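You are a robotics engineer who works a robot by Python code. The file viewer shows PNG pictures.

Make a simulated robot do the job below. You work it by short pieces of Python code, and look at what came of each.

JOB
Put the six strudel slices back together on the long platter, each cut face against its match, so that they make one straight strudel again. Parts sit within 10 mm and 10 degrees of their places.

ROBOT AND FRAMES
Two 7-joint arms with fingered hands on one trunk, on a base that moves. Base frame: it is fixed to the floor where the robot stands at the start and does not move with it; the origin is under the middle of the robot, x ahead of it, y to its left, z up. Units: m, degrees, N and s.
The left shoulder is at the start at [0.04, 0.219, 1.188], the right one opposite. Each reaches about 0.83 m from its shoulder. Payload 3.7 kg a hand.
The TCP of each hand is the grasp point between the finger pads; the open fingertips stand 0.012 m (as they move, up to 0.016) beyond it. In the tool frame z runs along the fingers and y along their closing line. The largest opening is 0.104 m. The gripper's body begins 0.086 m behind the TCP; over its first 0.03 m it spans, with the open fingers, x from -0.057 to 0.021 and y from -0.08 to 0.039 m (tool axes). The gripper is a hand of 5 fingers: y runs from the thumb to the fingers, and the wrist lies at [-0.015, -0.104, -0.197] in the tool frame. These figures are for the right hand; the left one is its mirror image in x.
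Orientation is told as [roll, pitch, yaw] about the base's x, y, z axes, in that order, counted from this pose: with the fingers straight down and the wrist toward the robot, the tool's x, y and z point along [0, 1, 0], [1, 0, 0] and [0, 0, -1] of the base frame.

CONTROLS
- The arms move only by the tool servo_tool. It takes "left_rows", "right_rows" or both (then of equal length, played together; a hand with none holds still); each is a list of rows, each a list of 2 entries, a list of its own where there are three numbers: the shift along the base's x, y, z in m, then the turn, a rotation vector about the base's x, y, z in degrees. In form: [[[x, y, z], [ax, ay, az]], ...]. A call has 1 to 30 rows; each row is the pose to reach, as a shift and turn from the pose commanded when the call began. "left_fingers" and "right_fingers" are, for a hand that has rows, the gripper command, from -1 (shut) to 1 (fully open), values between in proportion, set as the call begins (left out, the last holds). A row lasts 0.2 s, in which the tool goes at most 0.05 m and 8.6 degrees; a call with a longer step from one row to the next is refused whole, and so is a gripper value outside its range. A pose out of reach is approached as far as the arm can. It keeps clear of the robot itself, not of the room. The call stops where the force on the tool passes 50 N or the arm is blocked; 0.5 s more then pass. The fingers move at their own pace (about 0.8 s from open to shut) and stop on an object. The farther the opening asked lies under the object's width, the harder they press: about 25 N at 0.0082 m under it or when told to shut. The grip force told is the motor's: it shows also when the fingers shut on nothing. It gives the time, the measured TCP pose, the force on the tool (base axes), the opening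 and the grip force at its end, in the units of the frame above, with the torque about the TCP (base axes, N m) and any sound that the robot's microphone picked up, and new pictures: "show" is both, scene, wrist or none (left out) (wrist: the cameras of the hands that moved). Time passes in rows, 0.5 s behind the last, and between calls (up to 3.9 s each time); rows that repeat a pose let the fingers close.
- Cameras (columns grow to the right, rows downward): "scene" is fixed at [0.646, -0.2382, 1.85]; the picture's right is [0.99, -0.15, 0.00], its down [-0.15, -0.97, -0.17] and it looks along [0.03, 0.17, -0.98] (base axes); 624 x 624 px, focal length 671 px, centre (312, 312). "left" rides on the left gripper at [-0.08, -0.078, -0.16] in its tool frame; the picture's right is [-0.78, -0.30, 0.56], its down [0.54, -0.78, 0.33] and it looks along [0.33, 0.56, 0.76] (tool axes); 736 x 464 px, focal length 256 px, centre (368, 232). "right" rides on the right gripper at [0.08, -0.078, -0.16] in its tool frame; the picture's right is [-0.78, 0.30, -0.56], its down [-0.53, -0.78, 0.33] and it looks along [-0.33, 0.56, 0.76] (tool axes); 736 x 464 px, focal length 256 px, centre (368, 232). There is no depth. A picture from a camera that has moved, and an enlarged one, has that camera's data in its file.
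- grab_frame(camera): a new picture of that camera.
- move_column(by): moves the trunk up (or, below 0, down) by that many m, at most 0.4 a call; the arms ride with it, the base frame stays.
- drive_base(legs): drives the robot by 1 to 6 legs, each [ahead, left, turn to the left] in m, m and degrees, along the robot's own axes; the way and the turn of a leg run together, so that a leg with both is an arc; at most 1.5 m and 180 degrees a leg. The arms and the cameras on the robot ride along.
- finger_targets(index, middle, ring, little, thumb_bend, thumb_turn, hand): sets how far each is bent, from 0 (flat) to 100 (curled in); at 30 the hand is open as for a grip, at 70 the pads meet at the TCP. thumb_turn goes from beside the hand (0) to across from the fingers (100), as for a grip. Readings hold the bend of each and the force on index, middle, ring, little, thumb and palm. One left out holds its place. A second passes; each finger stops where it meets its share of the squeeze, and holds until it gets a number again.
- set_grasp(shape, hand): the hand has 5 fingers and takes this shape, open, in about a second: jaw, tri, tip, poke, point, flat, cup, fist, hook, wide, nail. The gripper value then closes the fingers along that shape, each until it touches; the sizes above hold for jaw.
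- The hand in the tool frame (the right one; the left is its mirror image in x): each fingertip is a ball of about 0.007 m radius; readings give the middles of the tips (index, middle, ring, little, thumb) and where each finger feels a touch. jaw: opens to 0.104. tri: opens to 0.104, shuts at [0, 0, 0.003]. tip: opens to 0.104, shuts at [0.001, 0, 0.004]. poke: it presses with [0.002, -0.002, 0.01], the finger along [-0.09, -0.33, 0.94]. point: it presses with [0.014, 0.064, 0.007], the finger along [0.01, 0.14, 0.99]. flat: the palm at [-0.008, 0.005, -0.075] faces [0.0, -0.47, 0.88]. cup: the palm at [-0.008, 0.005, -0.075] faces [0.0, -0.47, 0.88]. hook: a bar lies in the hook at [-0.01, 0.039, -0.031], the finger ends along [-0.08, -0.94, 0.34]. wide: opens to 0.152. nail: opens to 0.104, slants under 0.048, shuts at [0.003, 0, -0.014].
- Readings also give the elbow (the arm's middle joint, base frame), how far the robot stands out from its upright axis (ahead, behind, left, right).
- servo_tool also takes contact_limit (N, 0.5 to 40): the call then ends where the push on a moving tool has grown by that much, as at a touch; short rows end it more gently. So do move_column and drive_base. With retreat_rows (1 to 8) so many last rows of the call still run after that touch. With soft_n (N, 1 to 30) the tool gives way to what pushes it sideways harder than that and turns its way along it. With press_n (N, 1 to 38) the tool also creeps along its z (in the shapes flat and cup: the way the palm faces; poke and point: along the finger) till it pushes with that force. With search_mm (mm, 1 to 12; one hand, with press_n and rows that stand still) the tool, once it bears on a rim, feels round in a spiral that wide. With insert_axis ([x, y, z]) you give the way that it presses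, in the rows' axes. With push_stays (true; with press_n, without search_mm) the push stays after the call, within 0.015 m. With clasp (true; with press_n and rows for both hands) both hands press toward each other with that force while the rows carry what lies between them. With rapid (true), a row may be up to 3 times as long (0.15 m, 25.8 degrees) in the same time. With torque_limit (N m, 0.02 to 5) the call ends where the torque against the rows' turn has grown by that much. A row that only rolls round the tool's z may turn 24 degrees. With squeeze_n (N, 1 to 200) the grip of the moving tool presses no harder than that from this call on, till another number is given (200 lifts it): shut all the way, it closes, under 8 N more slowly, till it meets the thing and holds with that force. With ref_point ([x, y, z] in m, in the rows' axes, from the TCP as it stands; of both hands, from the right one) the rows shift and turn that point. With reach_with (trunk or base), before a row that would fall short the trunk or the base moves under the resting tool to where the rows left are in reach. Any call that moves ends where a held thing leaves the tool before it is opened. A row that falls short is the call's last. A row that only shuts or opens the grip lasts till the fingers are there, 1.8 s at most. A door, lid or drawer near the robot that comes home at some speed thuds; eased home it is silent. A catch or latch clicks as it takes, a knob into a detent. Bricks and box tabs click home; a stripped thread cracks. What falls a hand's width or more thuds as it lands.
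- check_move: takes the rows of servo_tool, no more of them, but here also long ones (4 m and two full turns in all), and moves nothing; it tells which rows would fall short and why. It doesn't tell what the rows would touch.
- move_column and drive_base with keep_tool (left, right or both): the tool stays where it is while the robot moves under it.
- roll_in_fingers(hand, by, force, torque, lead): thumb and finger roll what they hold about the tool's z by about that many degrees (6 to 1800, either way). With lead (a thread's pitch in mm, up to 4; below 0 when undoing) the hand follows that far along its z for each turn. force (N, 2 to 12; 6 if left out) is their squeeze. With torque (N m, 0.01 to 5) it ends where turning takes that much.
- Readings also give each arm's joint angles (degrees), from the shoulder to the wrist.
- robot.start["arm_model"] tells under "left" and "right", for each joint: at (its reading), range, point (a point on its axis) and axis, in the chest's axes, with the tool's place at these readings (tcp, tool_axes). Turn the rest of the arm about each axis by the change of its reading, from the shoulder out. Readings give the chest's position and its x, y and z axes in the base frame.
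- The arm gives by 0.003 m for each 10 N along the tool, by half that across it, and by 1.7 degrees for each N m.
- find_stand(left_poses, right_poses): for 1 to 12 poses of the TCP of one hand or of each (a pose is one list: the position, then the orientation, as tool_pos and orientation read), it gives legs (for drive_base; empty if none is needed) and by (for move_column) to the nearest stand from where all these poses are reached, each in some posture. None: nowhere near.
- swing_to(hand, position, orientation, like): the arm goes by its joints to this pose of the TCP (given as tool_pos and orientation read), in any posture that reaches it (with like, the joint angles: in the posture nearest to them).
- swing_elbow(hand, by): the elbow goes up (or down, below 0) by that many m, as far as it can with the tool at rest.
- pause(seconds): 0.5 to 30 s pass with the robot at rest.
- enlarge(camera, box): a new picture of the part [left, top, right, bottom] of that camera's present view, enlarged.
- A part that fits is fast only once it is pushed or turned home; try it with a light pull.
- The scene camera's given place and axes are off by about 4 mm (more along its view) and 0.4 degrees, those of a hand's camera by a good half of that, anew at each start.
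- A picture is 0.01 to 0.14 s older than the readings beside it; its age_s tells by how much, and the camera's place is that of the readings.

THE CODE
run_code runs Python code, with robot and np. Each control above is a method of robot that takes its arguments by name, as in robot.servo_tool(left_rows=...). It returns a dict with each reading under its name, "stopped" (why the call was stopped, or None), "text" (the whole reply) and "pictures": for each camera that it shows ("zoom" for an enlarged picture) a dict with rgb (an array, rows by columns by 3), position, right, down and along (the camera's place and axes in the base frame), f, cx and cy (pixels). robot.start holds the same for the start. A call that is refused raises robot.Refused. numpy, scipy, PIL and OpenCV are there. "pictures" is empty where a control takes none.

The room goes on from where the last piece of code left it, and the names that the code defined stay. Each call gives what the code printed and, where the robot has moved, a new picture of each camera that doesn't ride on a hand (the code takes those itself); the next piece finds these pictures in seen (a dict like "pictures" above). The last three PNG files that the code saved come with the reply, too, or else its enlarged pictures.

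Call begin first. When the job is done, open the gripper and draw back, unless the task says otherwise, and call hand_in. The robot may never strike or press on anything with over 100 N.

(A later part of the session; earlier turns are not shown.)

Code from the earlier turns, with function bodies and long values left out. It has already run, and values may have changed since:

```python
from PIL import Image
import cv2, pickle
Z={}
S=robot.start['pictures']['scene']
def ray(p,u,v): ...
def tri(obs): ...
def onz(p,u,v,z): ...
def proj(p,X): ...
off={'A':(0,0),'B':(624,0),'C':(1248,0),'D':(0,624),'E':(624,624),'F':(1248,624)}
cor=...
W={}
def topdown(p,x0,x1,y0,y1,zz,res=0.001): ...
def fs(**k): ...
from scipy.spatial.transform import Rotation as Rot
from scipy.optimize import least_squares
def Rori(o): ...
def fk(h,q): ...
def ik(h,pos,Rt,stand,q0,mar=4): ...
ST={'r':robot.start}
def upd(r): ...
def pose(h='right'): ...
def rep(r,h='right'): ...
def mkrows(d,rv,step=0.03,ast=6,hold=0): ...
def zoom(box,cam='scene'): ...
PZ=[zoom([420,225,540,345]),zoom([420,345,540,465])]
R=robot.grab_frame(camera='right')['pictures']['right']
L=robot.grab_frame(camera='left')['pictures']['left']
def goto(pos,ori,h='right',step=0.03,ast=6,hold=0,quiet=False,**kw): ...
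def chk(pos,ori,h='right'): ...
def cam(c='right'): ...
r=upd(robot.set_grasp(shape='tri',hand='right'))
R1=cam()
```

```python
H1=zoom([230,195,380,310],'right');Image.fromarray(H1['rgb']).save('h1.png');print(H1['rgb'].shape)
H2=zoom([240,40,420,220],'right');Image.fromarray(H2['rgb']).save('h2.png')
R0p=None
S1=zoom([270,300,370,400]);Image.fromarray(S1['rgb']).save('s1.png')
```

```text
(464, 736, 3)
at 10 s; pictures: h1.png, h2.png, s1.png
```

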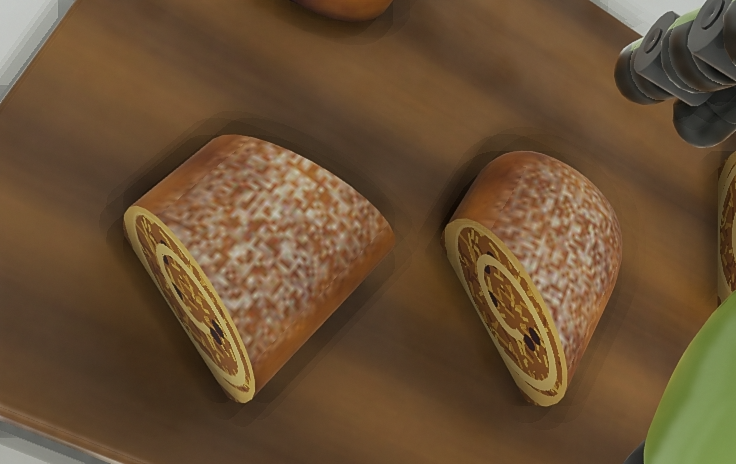

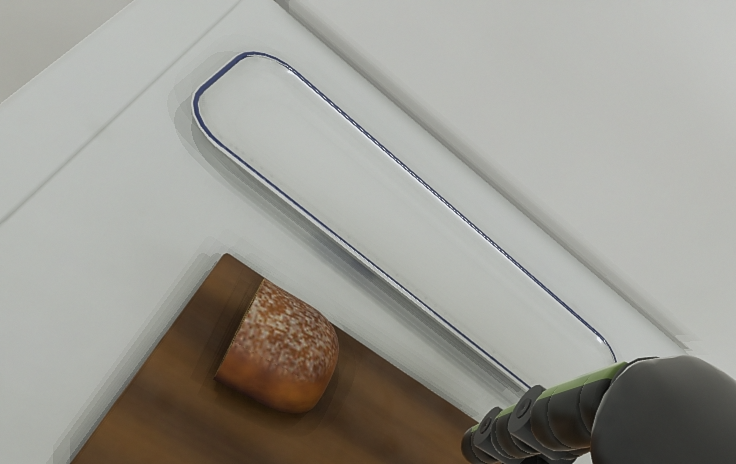

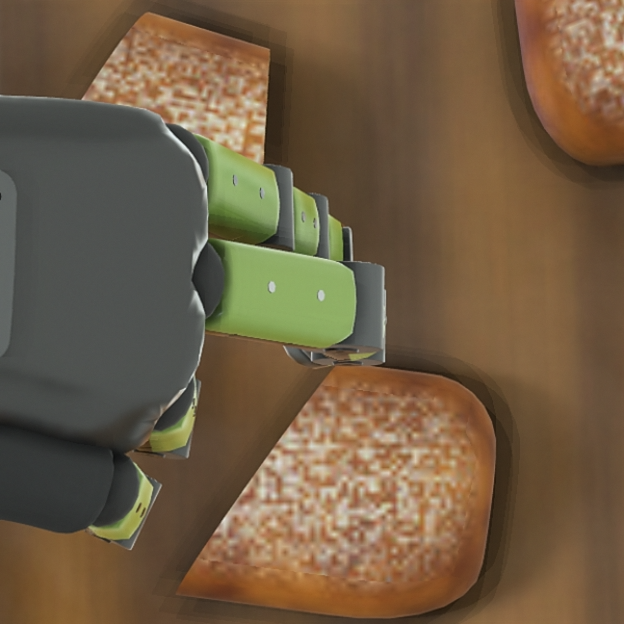

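```python
CEN={k:np.r_[W[k].mean(0),0.89] for k in W}
CEN['B']=np.array([0.762,-0.075,0.89]);CEN['C']=np.array([0.676,-0.168,0.89])
def hzoom(X,full,c='right',rad=0.05):
    uv=proj(full,X);dist=(np.array(X)-full['position'])@full['along']
    if dist<0.03 or not(20<uv[0]<716 and 20<uv[1]<444): return None
    hh=max(39,rad*full['f']/dist*1.1);hw=hh*736/464
    b=[max(0,uv[0]-hw),max(0,uv[1]-hh),min(736,uv[0]+hw),min(464,uv[1]+hh)]
    return zoom(b,c)
VIEWS=[]
def survey():
    full=cam();v={'full':full,'pose':pose(),'z':{}}
    for k,X in CEN.items():
        zz=hzoom(X,full)
        if zz is not None: v['z'][k]=zz
    VIEWS.append(v);return full
survey()
ims=[]
for pos,yaw in (([0.67,-0.22,0.99],-10),([0.62,-0.2,0.99],-60),([0.6,-0.17,0.99],-110)):
    t=chk(pos,[0,0,yaw]);print(t.split('\n')[0])
    if 'every row' in t:
        goto(pos,[0,0,yaw],hold=2);ims.append(survey()['rgb'])
Image.fromarray(np.vstack(ims)).save('R.png')
```

```text
every row is in reach
t 11.9 stop None pos [0.6692, -0.2201, 0.9915] ori [0.0, 0.1, -10.0] F [-0.1, -0.3, 0.5] gap 0.102 gf 0.1 ff [0.1, 0.0, 0.1, 0.0, 0.0, 0.0] q [48.9, 107.0, -55.6, 134.0, -123.4, 71.7, -95.2] elb [0.4239, -0.4671, 1.2461]
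every row is in reach
t 15.2 stop None pos [0.6201, -0.2014, 0.9888] ori [-0.1, 0.2, -60.0] F [-0.4, 0.1, 0.0] gap 0.102 gf 0.1 ff [0.0, 0.0, 0.0, 0.0, 0.0, 0.0] q [94.5, 82.6, -100.8, 134.4, -115.4, 115.4, -37.5] elb [0.5152, -0.4067, 1.2137]
every row is in reach
t 17.4 stop None pos [0.6001, -0.1696, 0.9893] ori [0.0, -0.3, -109.8] F [0.9, -0.1, 1.2] gap 0.102 gf 0.0 ff [0.0, 0.0, 0.0, 0.1, 0.1, 0.1] q [109.0, 67.7, -117.9, 117.2, -80.4, 114.1, 13.0] elb [0.5607, -0.3465, 1.2479]
at 17 s; pictures: scene, R.png
```

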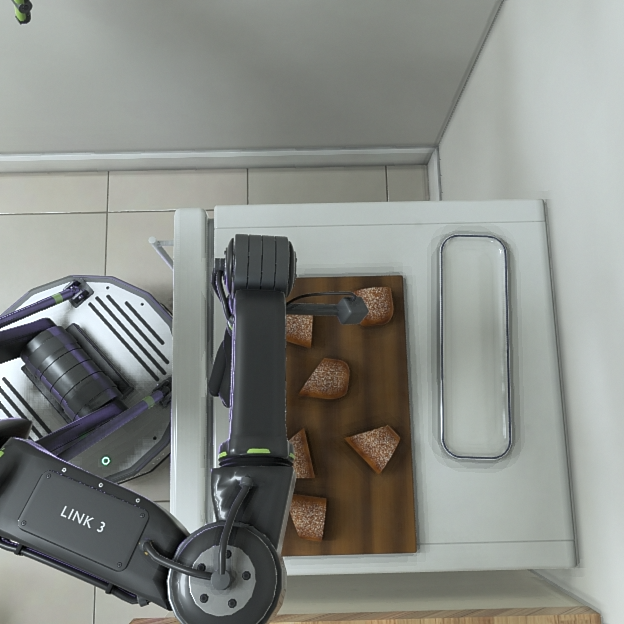

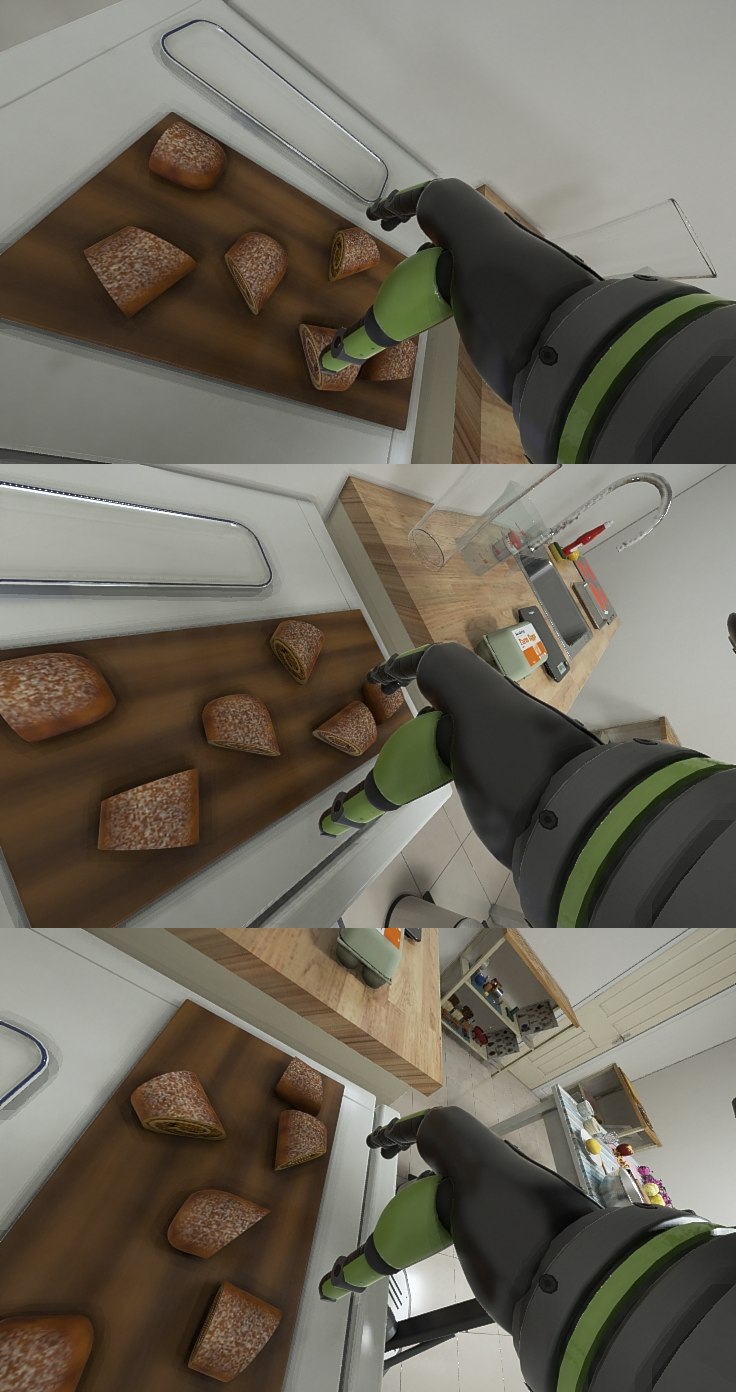

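```python
Rs=robot.start
print('vase top',tri([(VIEWS[0]['full'],684,236),(VIEWS[1]['full'],693,238)]))
c,e=tri([(VIEWS[1]['full'],486,184),(VIEWS[2]['full'],350,12),(VIEWS[0]['full'],505,190)]);print('counter corner',c,e)
print('vase base',onz(VIEWS[2]['full'],427,84,c[2]),'egg',onz(VIEWS[2]['full'],510,190,c[2]+0.05))
ims=[]
for pos,yaw in (([0.64,-0.2,0.99],-30),([0.68,-0.3,0.99],30),([0.7,-0.27,0.99],75)):
    t=chk(pos,[0,0,yaw]);print(t.split('\n')[0])
    if 'every row' in t:
        goto(pos,[0,0,yaw],hold=2);ims.append(survey()['rgb'])
Image.fromarray(np.vstack(ims)).save('R.png')
```

```text
vase top (array([ 0.7461, -0.4342,  1.1379]), [0.0001, 0.0001])
counter corner [ 0.9954 -0.5202  0.9107] [0.0015, 0.0023, 0.0034]
vase base [ 0.8427 -0.6401  0.9107] egg [ 0.575  -0.5943  0.9607]
every row is in reach
t 20.9 stop None pos [0.6397, -0.2, 0.9905] ori [0.3, 0.4, -30.1] F [0.5, -0.2, -0.3] gap 0.102 gf 0.1 ff [0.0, 0.0, 0.1, 0.0, 0.0, 0.0] q [111.6, 93.5, -116.8, 138.5, -129.5, 99.7, -71.9] elb [0.4716, -0.4455, 1.2053]
every row is in reach
t 26.6 stop None pos [0.6799, -0.3018, 0.9908] ori [-0.8, -0.2, 29.5] F [0.4, -0.8, 0.7] gap 0.102 gf 0.0 ff [0.0, 0.1, 0.0, 0.0, 0.0, 0.0] q [53.2, 119.6, -79.9, 116.8, -89.1, 25.1, -173.4] elb [0.3601, -0.4849, 1.3243]
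right hand would fall short: row 1, 2, 3, 4, 5, 6 (row 1: joint 7 at its end (1 is at the shoulder); short by 0.006 m and 8.0 degrees; another posture of the arm reaches the last pose; with reach_with the robot looks for a place from which the rows are in reach)
at 27 s; pictures: scene, R.png
```

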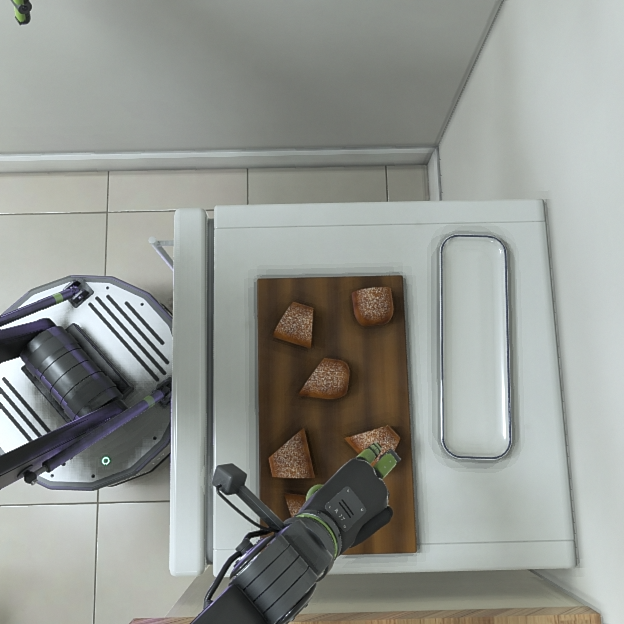

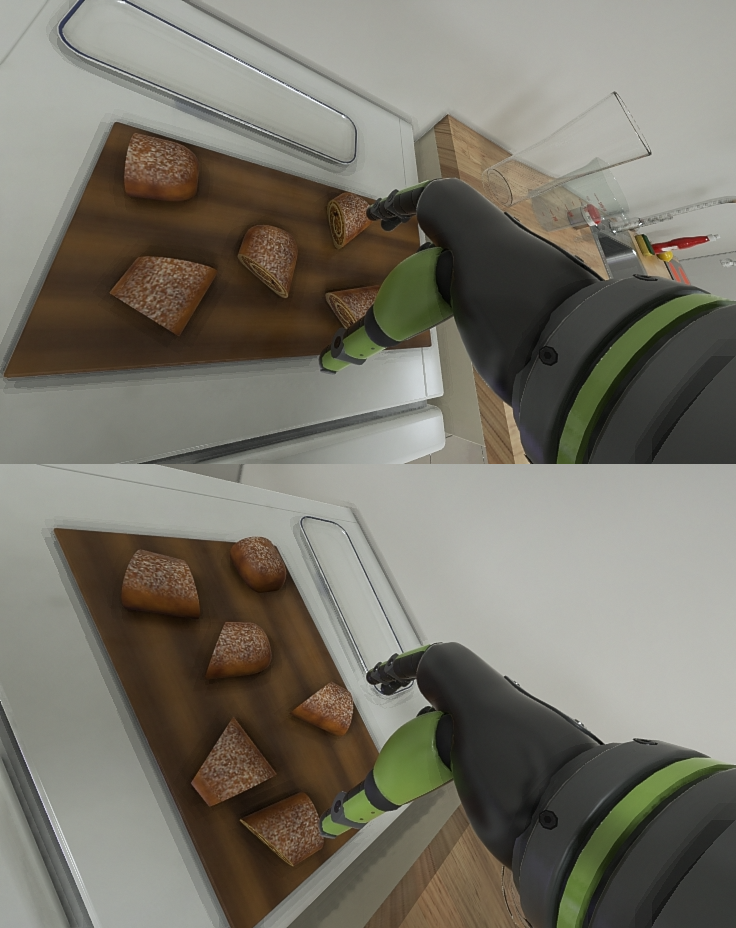

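```python
def yaw_now(h='right'): return ST['r'][h+'_orientation'][2]
def chkseq(seq,h='right'):
    p,Rm=pose(h);rows=[];y0=yaw_now(h);idx=[]
    for pos,yaw in seq:
        rows.append([(np.array(pos)-p).tolist(),[0,0,yaw-y0]])
    return robot.check_move(**{h+'_rows':rows})['text'].split('\n')[0]
def path(k,yaw):
    x,y=CEN[k][:2];seq=[([0.66,-0.22,0.97],-10)]
    for a in np.linspace(-10,yaw,4)[1:]: seq.append(([x,y,0.96],a))
    seq.append(([x,y,0.885],yaw));seq.append(([x,y,0.95],yaw))
    for a in np.linspace(yaw,-10,4)[1:]: seq.append(([0.72,-0.2,0.96],a))
    seq+=[([0.9,-0.15,0.95],-10),([0.9,-0.15,0.88],-10)]
    return seq
for k,yaw in [('B',-2.5),('F',74.4),('D',-176.4),('A',-115.5),('E',35.6),('C',-105.5),('B',-182.5),('F',-105.6),('D',3.6),('A',64.5),('E',-144.4),('C',74.5)]:
    try: print(k,yaw,chkseq(path(k,yaw)))
    except Exception as e: print(k,yaw,'ERR',e)
```

```text
B -2.5 every row is in reach
F 74.4 every row is in reach
D -176.4 every row is in reach
A -115.5 every row is in reach
E 35.6 right hand would fall short: row 4, 5, 6 (row 4: joint 7 at its end (1 is at the shoulder); short by 0.001 m and 5.0 degrees; another posture of the arm reaches the last pose; with reach_with the robot looks for a place from which the rows are in reach)
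C -105.5 every row is in reach
B -182.5 every row is in reach
F -105.6 every row is in reach
D 3.6 every row is in reach
A 64.5 right hand would fall short: row 6, 7 (row 6: joint 3, 7 at its end (1 is at the shoulder); short by 0.027 m and 0.0 degrees; another posture of the arm reaches the last pose; with reach_with the robot looks for a place from which the rows are in reach)
E -144.4 every row is in reach
C 74.5 right hand would fall short: row 4 (row 4: joint 7 at its end (1 is at the shoulder); short by 0.0 m and 24.0 degrees; another posture of the arm reaches the last pose; with reach_with the robot looks for a place from which the rows are in reach)
at 27 s; pictures: scene
```

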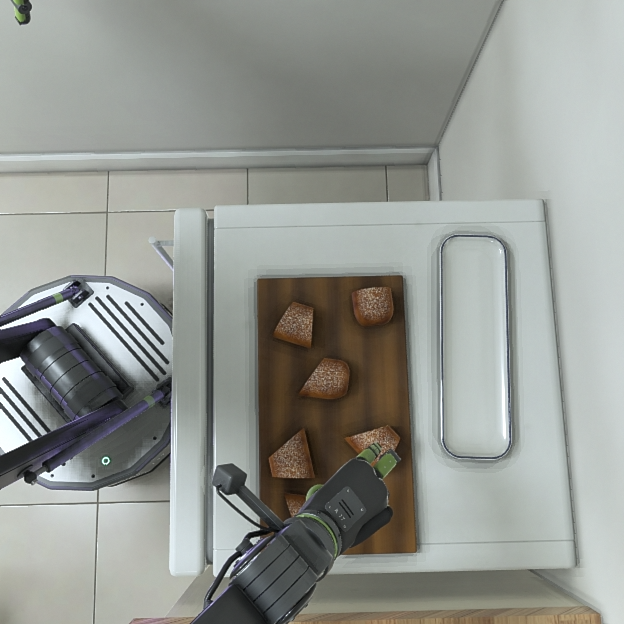

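```python
def rect(p,c,zz,half=0.05,res=0.00025):
    n=int(2*half/res);xs=c[0]-half+(np.arange(n)+.5)*res;ys=c[1]+half-(np.arange(n)+.5)*res
    X,Y=np.meshgrid(xs,ys);uv=proj(p,np.stack([X,Y,np.full_like(X,zz)],-1)).astype(np.float32)
    return cv2.remap(p['rgb'],uv[...,0]-0.5,uv[...,1]-0.5,cv2.INTER_CUBIC)
def unrect(pt,c,zz,half=0.05,res=0.00025):
    return np.array([c[0]-half+(pt[0]+.5)*res,c[1]+half-(pt[1]+.5)*res,zz])
sift=cv2.SIFT_create(contrastThreshold=0.02)
def feats(im):
    g=im[...,2];g=cv2.GaussianBlur(g,(0,0),1.0);g=cv2.normalize(g,None,0,255,cv2.NORM_MINMAX)
    return sift.detectAndCompute(g,None)
bf=cv2.BFMatcher()
ZT=0.9
OBS=[]  # (slice, scene kp idx, view idx, pic, uv)
SK={}
tiles=[]
for k in 'ABCDEF':
    a=rect(Z[k],CEN[k],ZT);ka,da=feats(a);SK[k]=ka;row=[a]
    for i,v in enumerate(VIEWS):
        if k not in v['z']: row.append(np.zeros_like(a));continue
        b=rect(v['z'][k],CEN[k],ZT);row.append(b);kb,db=feats(b)
        if db is None or len(kb)<5: continue
        ms=[m for m,n in bf.knnMatch(da,db,k=2) if m.distance<0.8*n.distance and np.linalg.norm(np.subtract(ka[m.queryIdx].pt,kb[m.trainIdx].pt))<70]
        if len(ms)<6: print(k,i,'few',len(ms));continue
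        pa=np.float32([ka[m.queryIdx].pt for m in ms]);pb=np.float32([kb[m.trainIdx].pt for m in ms])
        M,inl=cv2.estimateAffine2D(pa,pb,ransacReprojThreshold=5)
        print(k,i,len(ms),int(inl.sum()),end=' | ')
        if inl.sum()<6: continue
        for m,ok in zip(ms,inl.ravel()):
            if ok: OBS.append((k,m.queryIdx,i,v['z'][k],proj(v['z'][k],unrect(kb[m.trainIdx].pt,CEN[k],ZT))))
    tiles.append(np.hstack(row))
Image.fromarray(cv2.resize(np.vstack(tiles),None,fx=0.5,fy=0.5,interpolation=cv2.INTER_AREA)).save('t.png');print(len(OBS))
```

```text
A 0 353 268 | A 1 408 361 | A 2 426 423 | A 3 377 361 | A 4 417 390 | A 5 324 260 | B 0 225 170 | B 1 297 242 | B 2 291 238 | B 3 121 116 | B 4 303 230 | B 5 192 145 | C 0 252 187 | C 1 359 323 | C 2 361 294 | C 3 382 319 | C 4 322 243 | C 5 340 273 | D 0 39 37 | D 1 76 56 | D 2 302 233 | D 3 294 232 | D 4 109 105 | D 5 394 348 | E 0 136 112 | E 1 317 213 | E 2 264 185 | E 3 322 223 | E 4 250 186 | E 5 307 237 | F 0 139 120 | F 1 249 187 | F 2 113 88 | F 3 259 204 | F 4 few 1
F 5 338 293 | 7902
at 27 s; pictures: t.png
```

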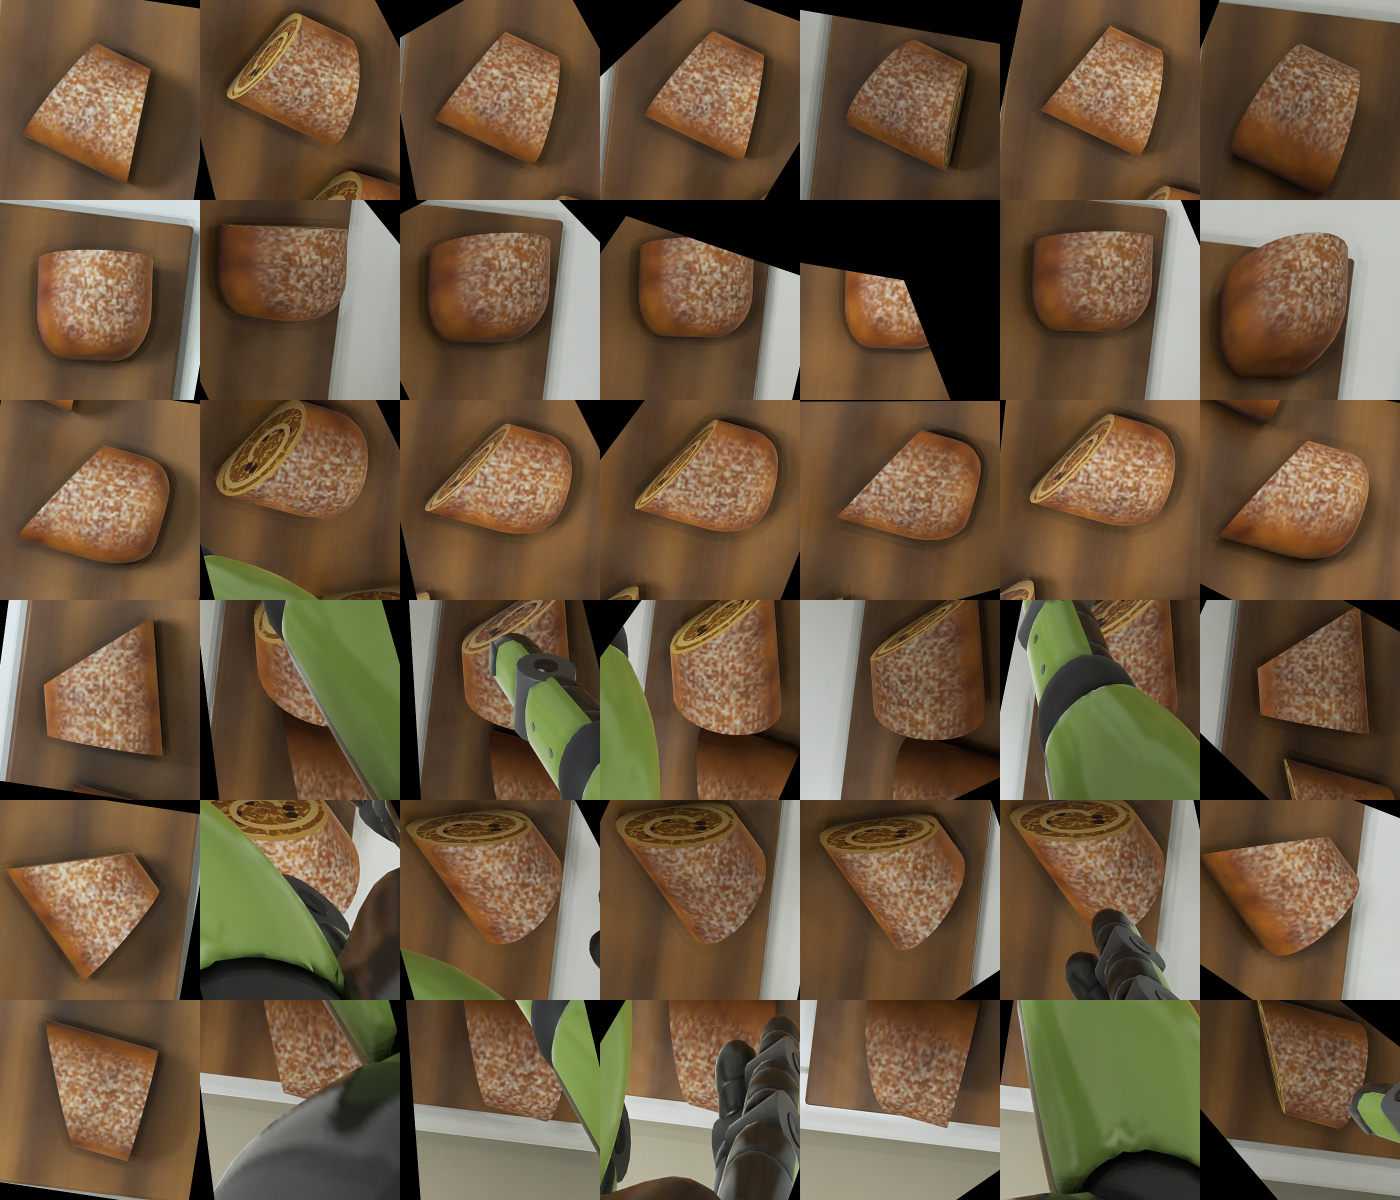

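```python
from collections import defaultdict
tr=defaultdict(dict)
for k,qi,i,p,uv in OBS: tr[(k,qi)][i]=(p,uv)
def camR(p):
    M=np.array([p['right'],p['down'],p['along']]).T;U,_,Vt=np.linalg.svd(M);return U@Vt
def ndir(p,uv): 
    d=np.array([(uv[0]-p['cx'])/p['f'],(uv[1]-p['cy'])/p['f'],1]);return d/np.linalg.norm(d)
def build(keys):
    pi=[];ci=[];dd=[]
    for n,(k,qi) in enumerate(keys):
        uv=proj(Z[k],unrect(SK[k][qi].pt,CEN[k],ZT));pi.append(n);ci.append(0);dd.append(ndir(Z[k],uv))
        for i,(p,uv) in tr[(k,qi)].items(): pi.append(n);ci.append(i+1);dd.append(ndir(p,uv))
    return np.array(pi),np.array(ci),np.array(dd)
CP=[S]+[next(iter(v['z'].values())) for v in VIEWS]
def cams(x):
    Rs_=[camR(S)@Rot.from_rotvec(x[3:6]).as_matrix()];ts=[S['position']+camR(S)@x[0:3]]
    for i,p in enumerate(CP[1:]):
        Rc=camR(p);n=x[12+6*i:18+6*i]
        Rs_.append(Rot.from_rotvec(n[3:]).as_matrix()@Rc@Rot.from_rotvec(x[9:12]).as_matrix());ts.append(p['position']+Rc@x[6:9]+n[:3])
    return np.array(Rs_),np.array(ts)
def solvepts(x,pi,ci,dd):
    Rs_,ts=cams(x);d=np.einsum('nij,nj->ni',Rs_[ci],dd);o=ts[ci]
    M=np.eye(3)-d[:,:,None]*d[:,None,:];N=pi.max()+1
    A=np.zeros((N,3,3));b=np.zeros((N,3));np.add.at(A,pi,M);np.add.at(b,pi,np.einsum('nij,nj->ni',M,o))
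    X=np.linalg.solve(A,b[...,None])[...,0]
    return X,np.einsum('nij,nj->ni',M,X[pi]-o)
keys=[k for k in tr if len(tr[k])>=3];rng=np.random.default_rng(0);keys=[keys[i] for i in rng.permutation(len(keys))[:500]]
B_=build(keys)
sig=np.r_[0.003,0.003,0.006,[np.radians(0.3)]*3,[0.0018]*3,[np.radians(0.2)]*3,np.tile([0.0007]*3+[np.radians(0.12)]*3,len(VIEWS))]
def res(u):
    x=u*sig;X,e=solvepts(x,*B_);e=e.ravel()/0.0003
    return np.r_[np.sign(e)*np.sqrt(2*(np.sqrt(1+e**2)-1)),u]
s=least_squares(res,np.zeros(len(sig)));XC=s.x*sig
print('scene',XC[:3],np.degrees(XC[3:6]),'hand',XC[6:9],np.degrees(XC[9:12]))
print(np.c_[XC[12:].reshape(-1,6)[:,:3]*1000,np.degrees(XC[12:].reshape(-1,6)[:,3:])].round(2))
X,e=solvepts(XC,*B_);print('rms',np.median(np.linalg.norm(e,axis=1)))
keys=[k for k in tr if len(tr[k])>=2];B2=build(keys);X,e=solvepts(XC,*B2)
em=np.zeros(len(keys));np.maximum.at(em,B2[0],np.linalg.norm(e,axis=1))
PC={k:X[[i for i,kk in enumerate(keys) if kk[0]==k and em[i]<0.0004]] for k in 'ABCDEF'}
for k in PC: print(k,len(PC[k]),PC[k].mean(0),np.percentile(PC[k][:,2],[50,90,98]))
def fix(p,kind):
    o=0 if kind=='scene' else 6;Rc=camR(p);q=dict(p);q['position']=p['position']+Rc@XC[o:o+3]
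    Rn=Rc@Rot.from_rotvec(XC[o+3:o+6]).as_matrix();q['right'],q['down'],q['along']=Rn.T;return q
Sf=fix(S,'scene');print(onz(Sf,326,379,0.87),onz(S,326,379,0.87))
```

```text
scene [ 0.0007 -0.0022  0.0021] [ 0.3838  0.2215 -0.2598] hand [ 0.0002  0.0022 -0.0011] [-0.1548 -0.0915 -0.0768]
[[ 0.15 -0.09 -0.32 -0.08 -0.01 -0.04]
 [ 1.13  0.34 -1.1   0.08 -0.02 -0.04]
 [-0.07 -0.34 -0.06  0.05  0.01 -0.02]
 [ 0.48  0.76  0.01  0.06 -0.02  0.04]
 [-0.73 -0.97  0.62 -0.09  0.01 -0.02]
 [-1.    0.18  0.86  0.04  0.05  0.07]]
rms 1.7077503566629624e-05
A 465 [ 0.6529 -0.0759  0.8955] [0.8963 0.8979 0.898 ]
B 292 [ 0.7651 -0.064   0.8958] [0.8966 0.8977 0.8978]
C 384 [ 0.6842 -0.1616  0.8956] [0.8961 0.8978 0.898 ]
D 293 [ 0.6218 -0.2658  0.8962] [0.897  0.898  0.8981]
E 276 [ 0.74   -0.2629  0.8966] [0.8971 0.8978 0.8979]
F 253 [ 0.6284 -0.3434  0.8967] [0.8973 0.8979 0.898 ]
[ 0.6833 -0.1599  0.87  ] [ 0.6771 -0.1682  0.87  ]
at 27 s; pictures: none, as the robot has not moved
```

```python
ZF={k:fix(Z[k],'scene') for k in Z}
for k,c in cor.items():
    P=np.array([onz(ZF[k],u-off[k][0],v-off[k][1],0.878) for u,v in c])[:,:2];W[k]=P
    e=np.roll(P,-1,0)-P
    print(k,P.round(4).tolist());print('   len',np.linalg.norm(e,axis=1).round(4),'ang',np.degrees(np.arctan2(e[:,1],e[:,0])).round(1))
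def vrect(p,a,b,z0=0.85,z1=0.91,res=0.00015,ext=0.045):
    m=(a+b)/2;u=(b-a)/np.linalg.norm(b-a);ss=np.arange(-ext,ext,res);zs=np.arange(z1,z0,-res)
    Sg,Zg=np.meshgrid(ss,zs);X=np.stack([m[0]+Sg*u[0],m[1]+Sg*u[1],Zg],-1);uv=proj(p,X).astype(np.float32)
    im=cv2.remap(p['rgb'],uv[...,0]-0.5,uv[...,1]-0.5,cv2.INTER_CUBIC).copy()
    for zz in np.arange(z0,z1,0.01):
        y=int((z1-zz)/res);cv2.line(im,(0,y),(30,y),(255,255,255),1);cv2.putText(im,'%.2f'%zz,(32,y),0,0.45,(255,255,255),1)
    return im
a=vrect(fix(VIEWS[0]['z']['C'],'h'),W['C'][0],W['C'][3]);b=vrect(fix(VIEWS[0]['z']['A'],'h'),W['A'][0],W['A'][3])
c=vrect(fix(VIEWS[2]['z']['E'],'h'),W['E'][0],W['E'][3]);d=vrect(fix(VIEWS[2]['z']['D'],'h'),W['D'][3],W['D'][0])
Image.fromarray(np.vstack([np.hstack([a,b]),np.hstack([c,d])])).save('t.png')
F_=[fix(v['full'],'h') for v in VIEWS]
print(tri([(Sf,403,275.5),(F_[1],171,112),(F_[4],115,122),(F_[0],275,138)]))
print(tri([(Sf,258,278.5),(F_[5],54,65),(F_[4],5,375),(F_[0],171,279)]))
print(tri([(Sf,417,552),(F_[3],187,71),(F_[2],360,146)]))
```

```text
A [[0.6526, -0.0415], [0.68, -0.0544], [0.6681, -0.1129], [0.6153, -0.0882]]
   len [0.0302 0.0597 0.0583 0.0598] ang [ -25.2 -101.5  154.8   51.3]
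B [[0.7395, -0.0404], [0.7978, -0.0413], [0.7963, -0.0719], [0.7385, -0.0704]]
   len [0.0583 0.0307 0.0579 0.03  ] ang [ -0.9 -92.8 178.4  88. ]
C [[0.6851, -0.1302], [0.7091, -0.1367], [0.6842, -0.1896], [0.6404, -0.1775]]
   len [0.0249 0.0585 0.0455 0.0651] ang [ -15.1 -115.2  164.6   46.7]
D [[0.5863, -0.2593], [0.588, -0.2851], [0.647, -0.2952], [0.642, -0.2247]]
   len [0.0258 0.0599 0.0707 0.0656] ang [ -86.3   -9.8   94.1 -148.1]
E [[0.7609, -0.2388], [0.775, -0.2583], [0.7369, -0.3035], [0.6965, -0.2472]]
   len [0.0241 0.0591 0.0693 0.065 ] ang [ -54.1 -130.1  125.7    7.5]
F [[0.6151, -0.3737], [0.6437, -0.3817], [0.6591, -0.3255], [0.6017, -0.3098]]
   len [0.0297 0.0582 0.0595 0.0653] ang [-15.5  74.7 164.7 -78.2]
(array([ 0.8224, -0.0197,  0.8561]), [0.0007, 0.0012, 0.001, 0.0007])
(array([0.6051, 0.007 , 0.8545]), [0.001, 0.0005, 0.0006, 0.0])
(array([ 0.7735, -0.4182,  0.8584]), [0.0012, 0.0009, 0.0007])
at 27 s; pictures: t.png
```

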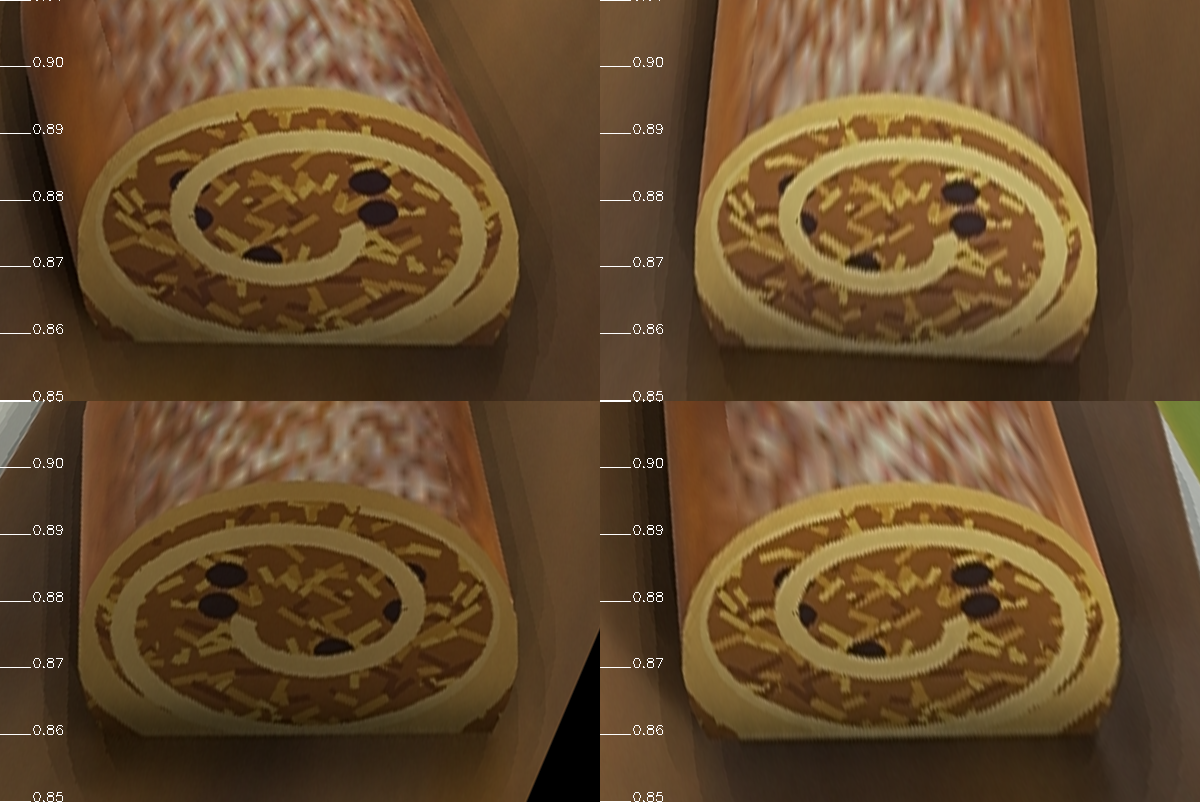

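```python
print(chk([0.86,-0.2,0.97],[0,0,-10]))
goto([0.72,-0.25,0.99],[0,0,-10]);goto([0.86,-0.2,0.97],[0,0,-10],hold=2)
P1=cam();Image.fromarray(P1['rgb']).save('R.png')
def blue(p):
    im=p['rgb'].astype(float);m=(im[...,2]-im[...,0]>14)&(im[...,0]<120)&(im[...,2]-im[...,1]>10)
    v,u=np.nonzero(m);return u+.5,v+.5
def onzs(p,u,v,zz):
    d=p['along'][None]+p['right'][None]*((u-p['cx'])/p['f'])[:,None]+p['down'][None]*((v-p['cy'])/p['f'])[:,None]
    return p['position']+d*((zz-p['position'][2])/d[:,2])[:,None]
HP=[fix(zoom(b,'right'),'h') for b in ([100,150,330,330],[250,200,450,340])]
Image.fromarray(np.vstack([h['rgb'] for h in HP])).save('h.png')
```

```text
every row is in reach
right fingertips at the last pose, as now bent (base frame): [[0.919, -0.201, 0.966], [0.917, -0.218, 0.965], [0.848, -0.223, 1.024], [0.846, -0.234, 1.03], [0.801, -0.189, 0.967]]
t 28.6 stop None pos [0.7208, -0.248, 0.9902] ori [0.6, 0.1, -9.4] F [-0.4, 0.0, -1.1] gap 0.102 gf 0.2 ff [0.1, 0.1, 0.0, 0.0, 0.0, 0.0] q [55.8, 102.8, -71.1, 121.7, -129.5, 61.4, -100.3] elb [0.4343, -0.468, 1.2701]
t 31.0 stop None pos [0.8581, -0.2034, 0.9676] ori [0.2, -0.2, -9.9] F [0.1, -0.4, -0.3] gap 0.102 gf 0.0 ff [0.0, 0.2, 0.1, 0.1, 0.0, 0.0] q [58.4, 76.9, -64.3, 88.3, -129.7, 64.9, -116.1] elb [0.5298, -0.3905, 1.1957]
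at 31 s; pictures: scene, R.png, h.png
```

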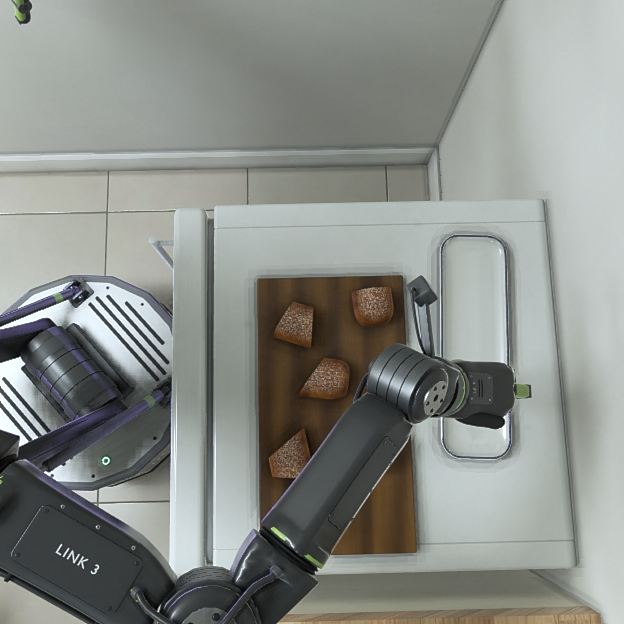

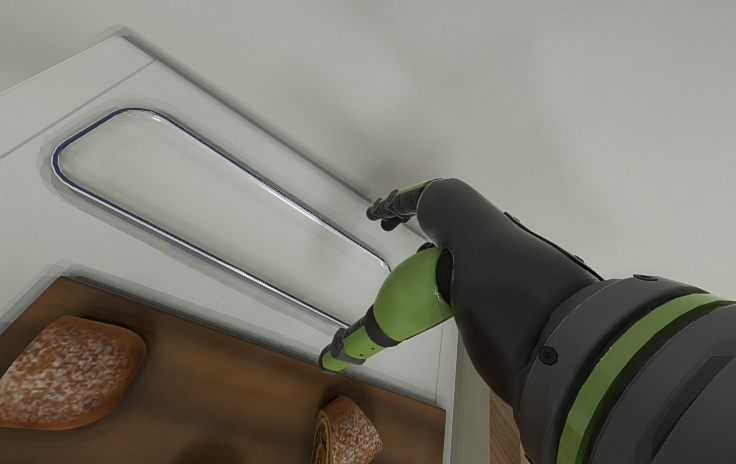

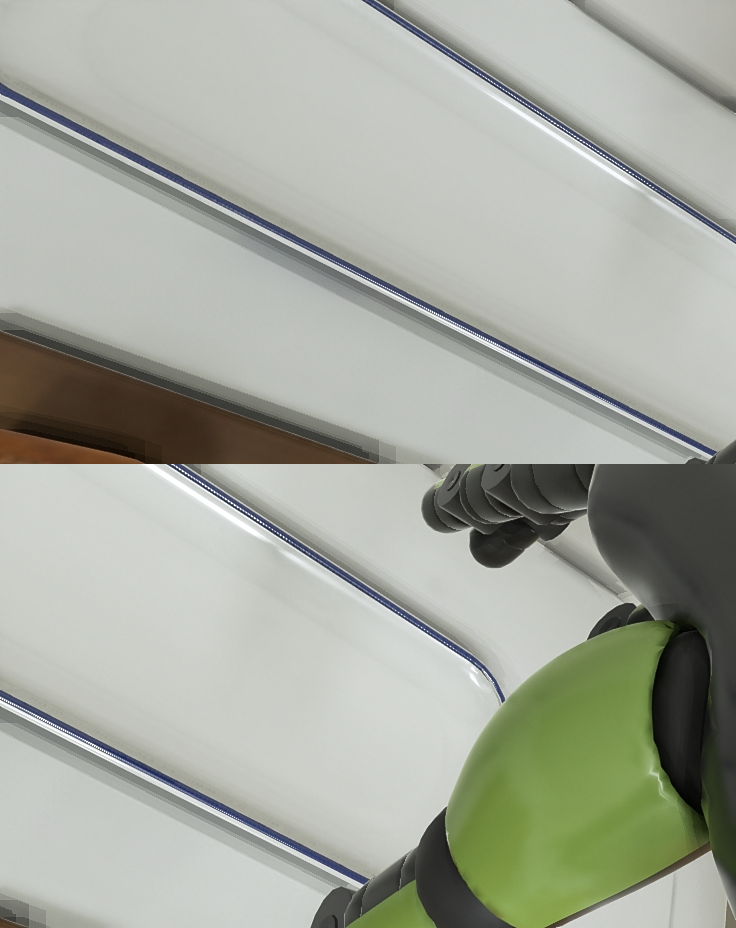

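```python
HP.append(fix(zoom([30,90,230,230],'right'),'h'))
data=[(p,)+blue(p) for p in [fix(q,'scene') for q in PZ]+HP]
print([len(d[1]) for d in data])
def sd(P,x):
    cx,cy,th,a,b,rr=x[:6];u=np.array([np.cos(th),np.sin(th)]);w=np.array([u[1],-u[0]])
    q=np.abs(np.c_[(P[:,:2]-[cx,cy])@u,(P[:,:2]-[cx,cy])@w])-[a-rr,b-rr]
    return np.linalg.norm(np.maximum(q,0),axis=1)+np.minimum(q.max(1),0)-rr
f=lambda x:np.concatenate([sd(onzs(p,u[::5],v[::5],x[6]),x) for p,u,v in data])
s=least_squares(f,[0.91,-0.14,np.radians(80),0.165,0.049,0.03,0.86],loss='cauchy',f_scale=0.001,x_scale=0.01);PL=s.x
print(PL,np.degrees(PL[2]),np.median(np.abs(s.fun)))
print('table corner',tri([(Sf,543,200),(fix(P1,'h'),117,35),(F_[0],269,19)]), tri([(Sf,545,222),(fix(P1,'h'),155,61),(F_[0],286,35)]))
```

```text
[12183, 12004, 7157, 5166, 12239]
[ 0.9097 -0.1388  1.3997  0.1657  0.0489  0.0268  0.8626] 80.19820667902472 0.0006671035881575752
table corner (array([1.0601, 0.0704, 0.8487]), [0.0015, 0.002, 0.0006]) (array([1.0581, 0.0365, 0.8449]), [0.0017, 0.0013, 0.001])
at 31 s; pictures: 127_zoom.png
```

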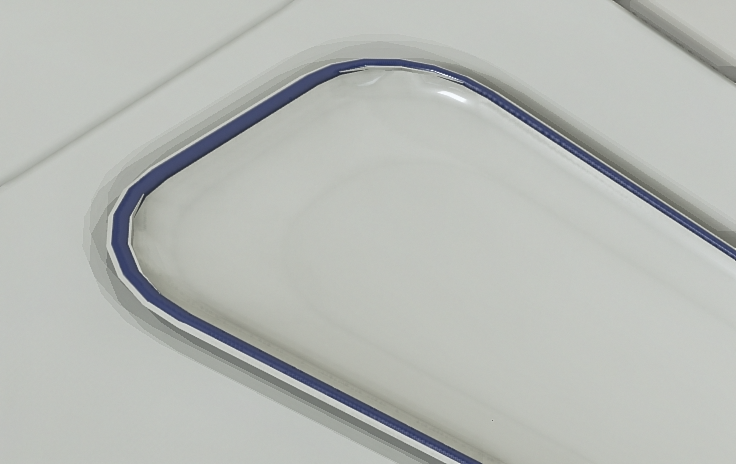

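```python
zw=0.873
for k,c in cor.items(): W[k]=np.array([onz(ZF[k],u-off[k][0],v-off[k][1],zw) for u,v in c])[:,:2]
def uvec(a): return np.array([np.cos(np.radians(a)),np.sin(np.radians(a))])
mid=lambda k,i,j:(W[k][i]+W[k][j])/2
# (B-side point, C-side point, axis B->C)
ends={'A':(mid('A',0,3),mid('A',1,2),-25.2),'D':(mid('D',0,3),mid('D',1,2),-86.1),'E':(mid('E',1,2),mid('E',0,3),125.8),'F':(mid('F',1,2),mid('F',0,3),164.6)}
m=mid('B',0,1);t=onz(ZF['B'],950-624,466,zw)[:2];ends['B']=(m+uvec(87.7)*((t-m)@uvec(87.7)),m,87.7)
m=mid('C',0,3);t=onz(ZF['C'],1737-1248,330,zw)[:2];ends['C']=(m,m+uvec(-15.3)*((t-m)@uvec(-15.3)),-15.3)
FR={};LEN={}
for k in 'BFDAEC':
    a,b,an=ends[k];FR[k]=((a+b)/2,an);LEN[k]=(b-a)@uvec(an);print(k,FR[k],round(LEN[k],4),np.degrees(np.arctan2(*(b-a)[::-1])).round(1))
GAP=0.001
tot=sum(LEN.values())+5*GAP;print('total',tot)
TH=80.2;PCn=PL[:2];SS={};s_=-tot/2
for k in 'BFDAEC': SS[k]=s_+LEN[k]/2;s_+=LEN[k]+GAP
print(SS)
def fing(g,n=5,h='right',**kw):
    r=upd(robot.servo_tool(**{h+'_rows':[[[0,0,0],[0,0,0]]]*n,h+'_fingers':g},**kw));return r
for g in (0.55,0.3,0.12):
    r=fing(g);print(g,r['right_finger_gap'],r['right_fingertips'])
r=fing(0.6)
```

```text
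B (array([ 0.7682, -0.0664]), 87.7) 0.0532 87.7
F (array([ 0.6298, -0.3483]), 164.6) 0.0448 164.6
D (array([ 0.6157, -0.2662]), -86.1) 0.0485 -86.0
A (array([ 0.654 , -0.0734]), -25.2) 0.0445 -25.2
E (array([ 0.7428, -0.2621]), 125.8) 0.0469 125.8
C (array([ 0.6891, -0.1606]), -15.3) 0.0545 -15.3
total 0.2974297302347942
{'B': np.float64(-0.1220934990908072), 'F': np.float64(-0.07206345317314915), 'D': np.float64(-0.024404123210262123), 'A': np.float64(0.02308533941330349), 'E': np.float64(0.0697885952593714), 'C': np.float64(0.12148395183554482)}
0.55 0.0792 [[0.0079, 0.0478, 0.0047], [-0.0086, 0.047, 0.0043], [-0.0255, -0.0072, -0.0565], [-0.0364, -0.008, -0.0602], [-0.0001, -0.0475, 0.0028]]
0.3 0.0669 [[0.0075, 0.0399, 0.0037], [-0.008, 0.0411, 0.004], [-0.0254, -0.0064, -0.0554], [-0.0364, -0.008, -0.0602], [-0.0003, -0.0419, 0.0031]]
0.12 0.0575 [[0.0089, 0.0359, 0.0043], [-0.0082, 0.0357, 0.0042], [-0.0254, -0.0064, -0.0554], [-0.0373, -0.0079, -0.0625], [0.0001, -0.0363, 0.0026]]
at 37 s; pictures: scene
```

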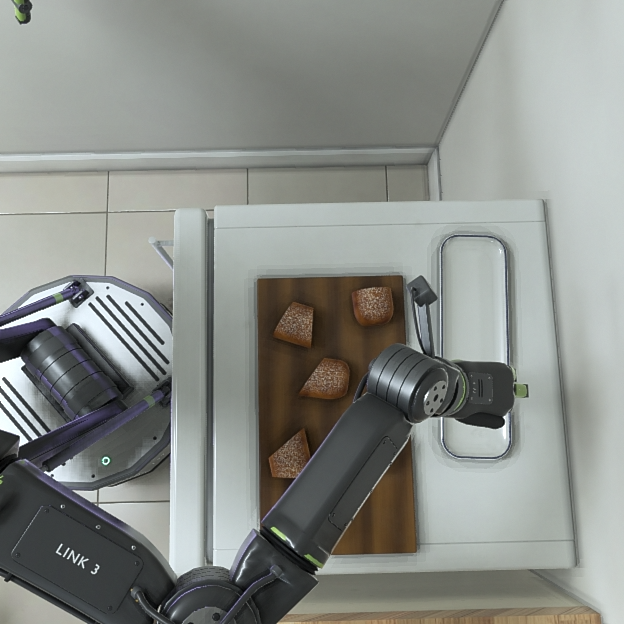

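```python
def gotoyaw(pos,yaw,h='right',step=0.035,ast=7,hold=0,quiet=False,**kw):
    # unwrapped yaw tracking
    p,Rm=pose(h);y0=YAW[h]+((ST['r'][h+'_orientation'][2]-YAW[h]+180)%360-180)
    n=int(np.ceil(max(abs(yaw-y0)/150,np.linalg.norm(np.array(pos)-p)/0.8,1e-6)))
    for i in range(n):
        f=(i+1)/n;r=goto(p+(np.array(pos)-p)*f,[0,0,y0+(yaw-y0)*f],h,step,ast,hold if i==n-1 else 0,quiet,**kw)
        YAW[h]=y0+(yaw-y0)*f
        if r['stopped']: break
    return r
YAW={'right':-10,'left':35}
print(chk([0.58,0.27,1.0],[0,0,-20],'left'))
gotoyaw([0.58,0.27,1.0],-20,'left')
k='C';c,an=FR[k]
gotoyaw([0.76,-0.18,0.97],-30)
gotoyaw([c[0],c[1],0.95],an-90,hold=2)
Lc=cam('left');Rc_=cam();Image.fromarray(np.vstack([Lc['rgb'],Rc_['rgb']])).save('LR.png')
hz=hzoom(pose()[0]+[0,0,0.0],Lc,'left',rad=0.1);Image.fromarray(hz['rgb']).save('h.png')
```

```text
every row is in reach
left fingertips at the last pose, as now bent (base frame): [[0.631, 0.247, 0.996], [0.638, 0.262, 0.995], [0.645, 0.278, 0.999], [0.647, 0.293, 1.018], [0.523, 0.292, 0.997]]
t 40.0 stop None pos [0.5793, 0.2725, 0.9991] ori [-0.1, -0.4, -20.1] F [0.1, 0.2, 0.7] gap 0.104 gf 0.0 ff [0.0, 0.1, 0.0, 0.0, 0.0, 0.0] q [68.4, 22.2, -65.4, 87.3, 66.4, -66.7, 3.5] elb [0.2104, 0.418, 1.1322]
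t 41.1 stop None pos [0.76, -0.1781, 0.9714] ori [-0.1, 0.0, -30.0] F [0.3, -0.3, 0.3] gap 0.084 gf 0.0 ff [0.1, 0.0, 0.0, 0.1, 0.1, 0.1] q [61.5, 78.8, -70.0, 111.1, -134.8, 89.5, -81.5] elb [0.5279, -0.3986, 1.2019]
t 43.9 stop None pos [0.6896, -0.16, 0.9503] ori [-0.2, -0.1, -105.4] F [0.1, 0.9, -0.2] gap 0.084 gf 0.0 ff [0.0, 0.0, 0.0, 0.0, 0.0, 0.1] q [81.6, 62.2, -94.7, 95.5, -98.9, 115.0, -6.2] elb [0.5769, -0.317, 1.2125]
Traceback (most recent call last):
  File "code20", line 18, in <module>
    hz=hzoom(pose()[0]+[0,0,0.0],Lc,'left',rad=0.1);Image.fromarray(hz['rgb']).save('h.png')
                                                                    ~~^^^^^^^
TypeError: 'NoneType' object is not subscriptable
at 44 s; pictures: scene, LR.png
```

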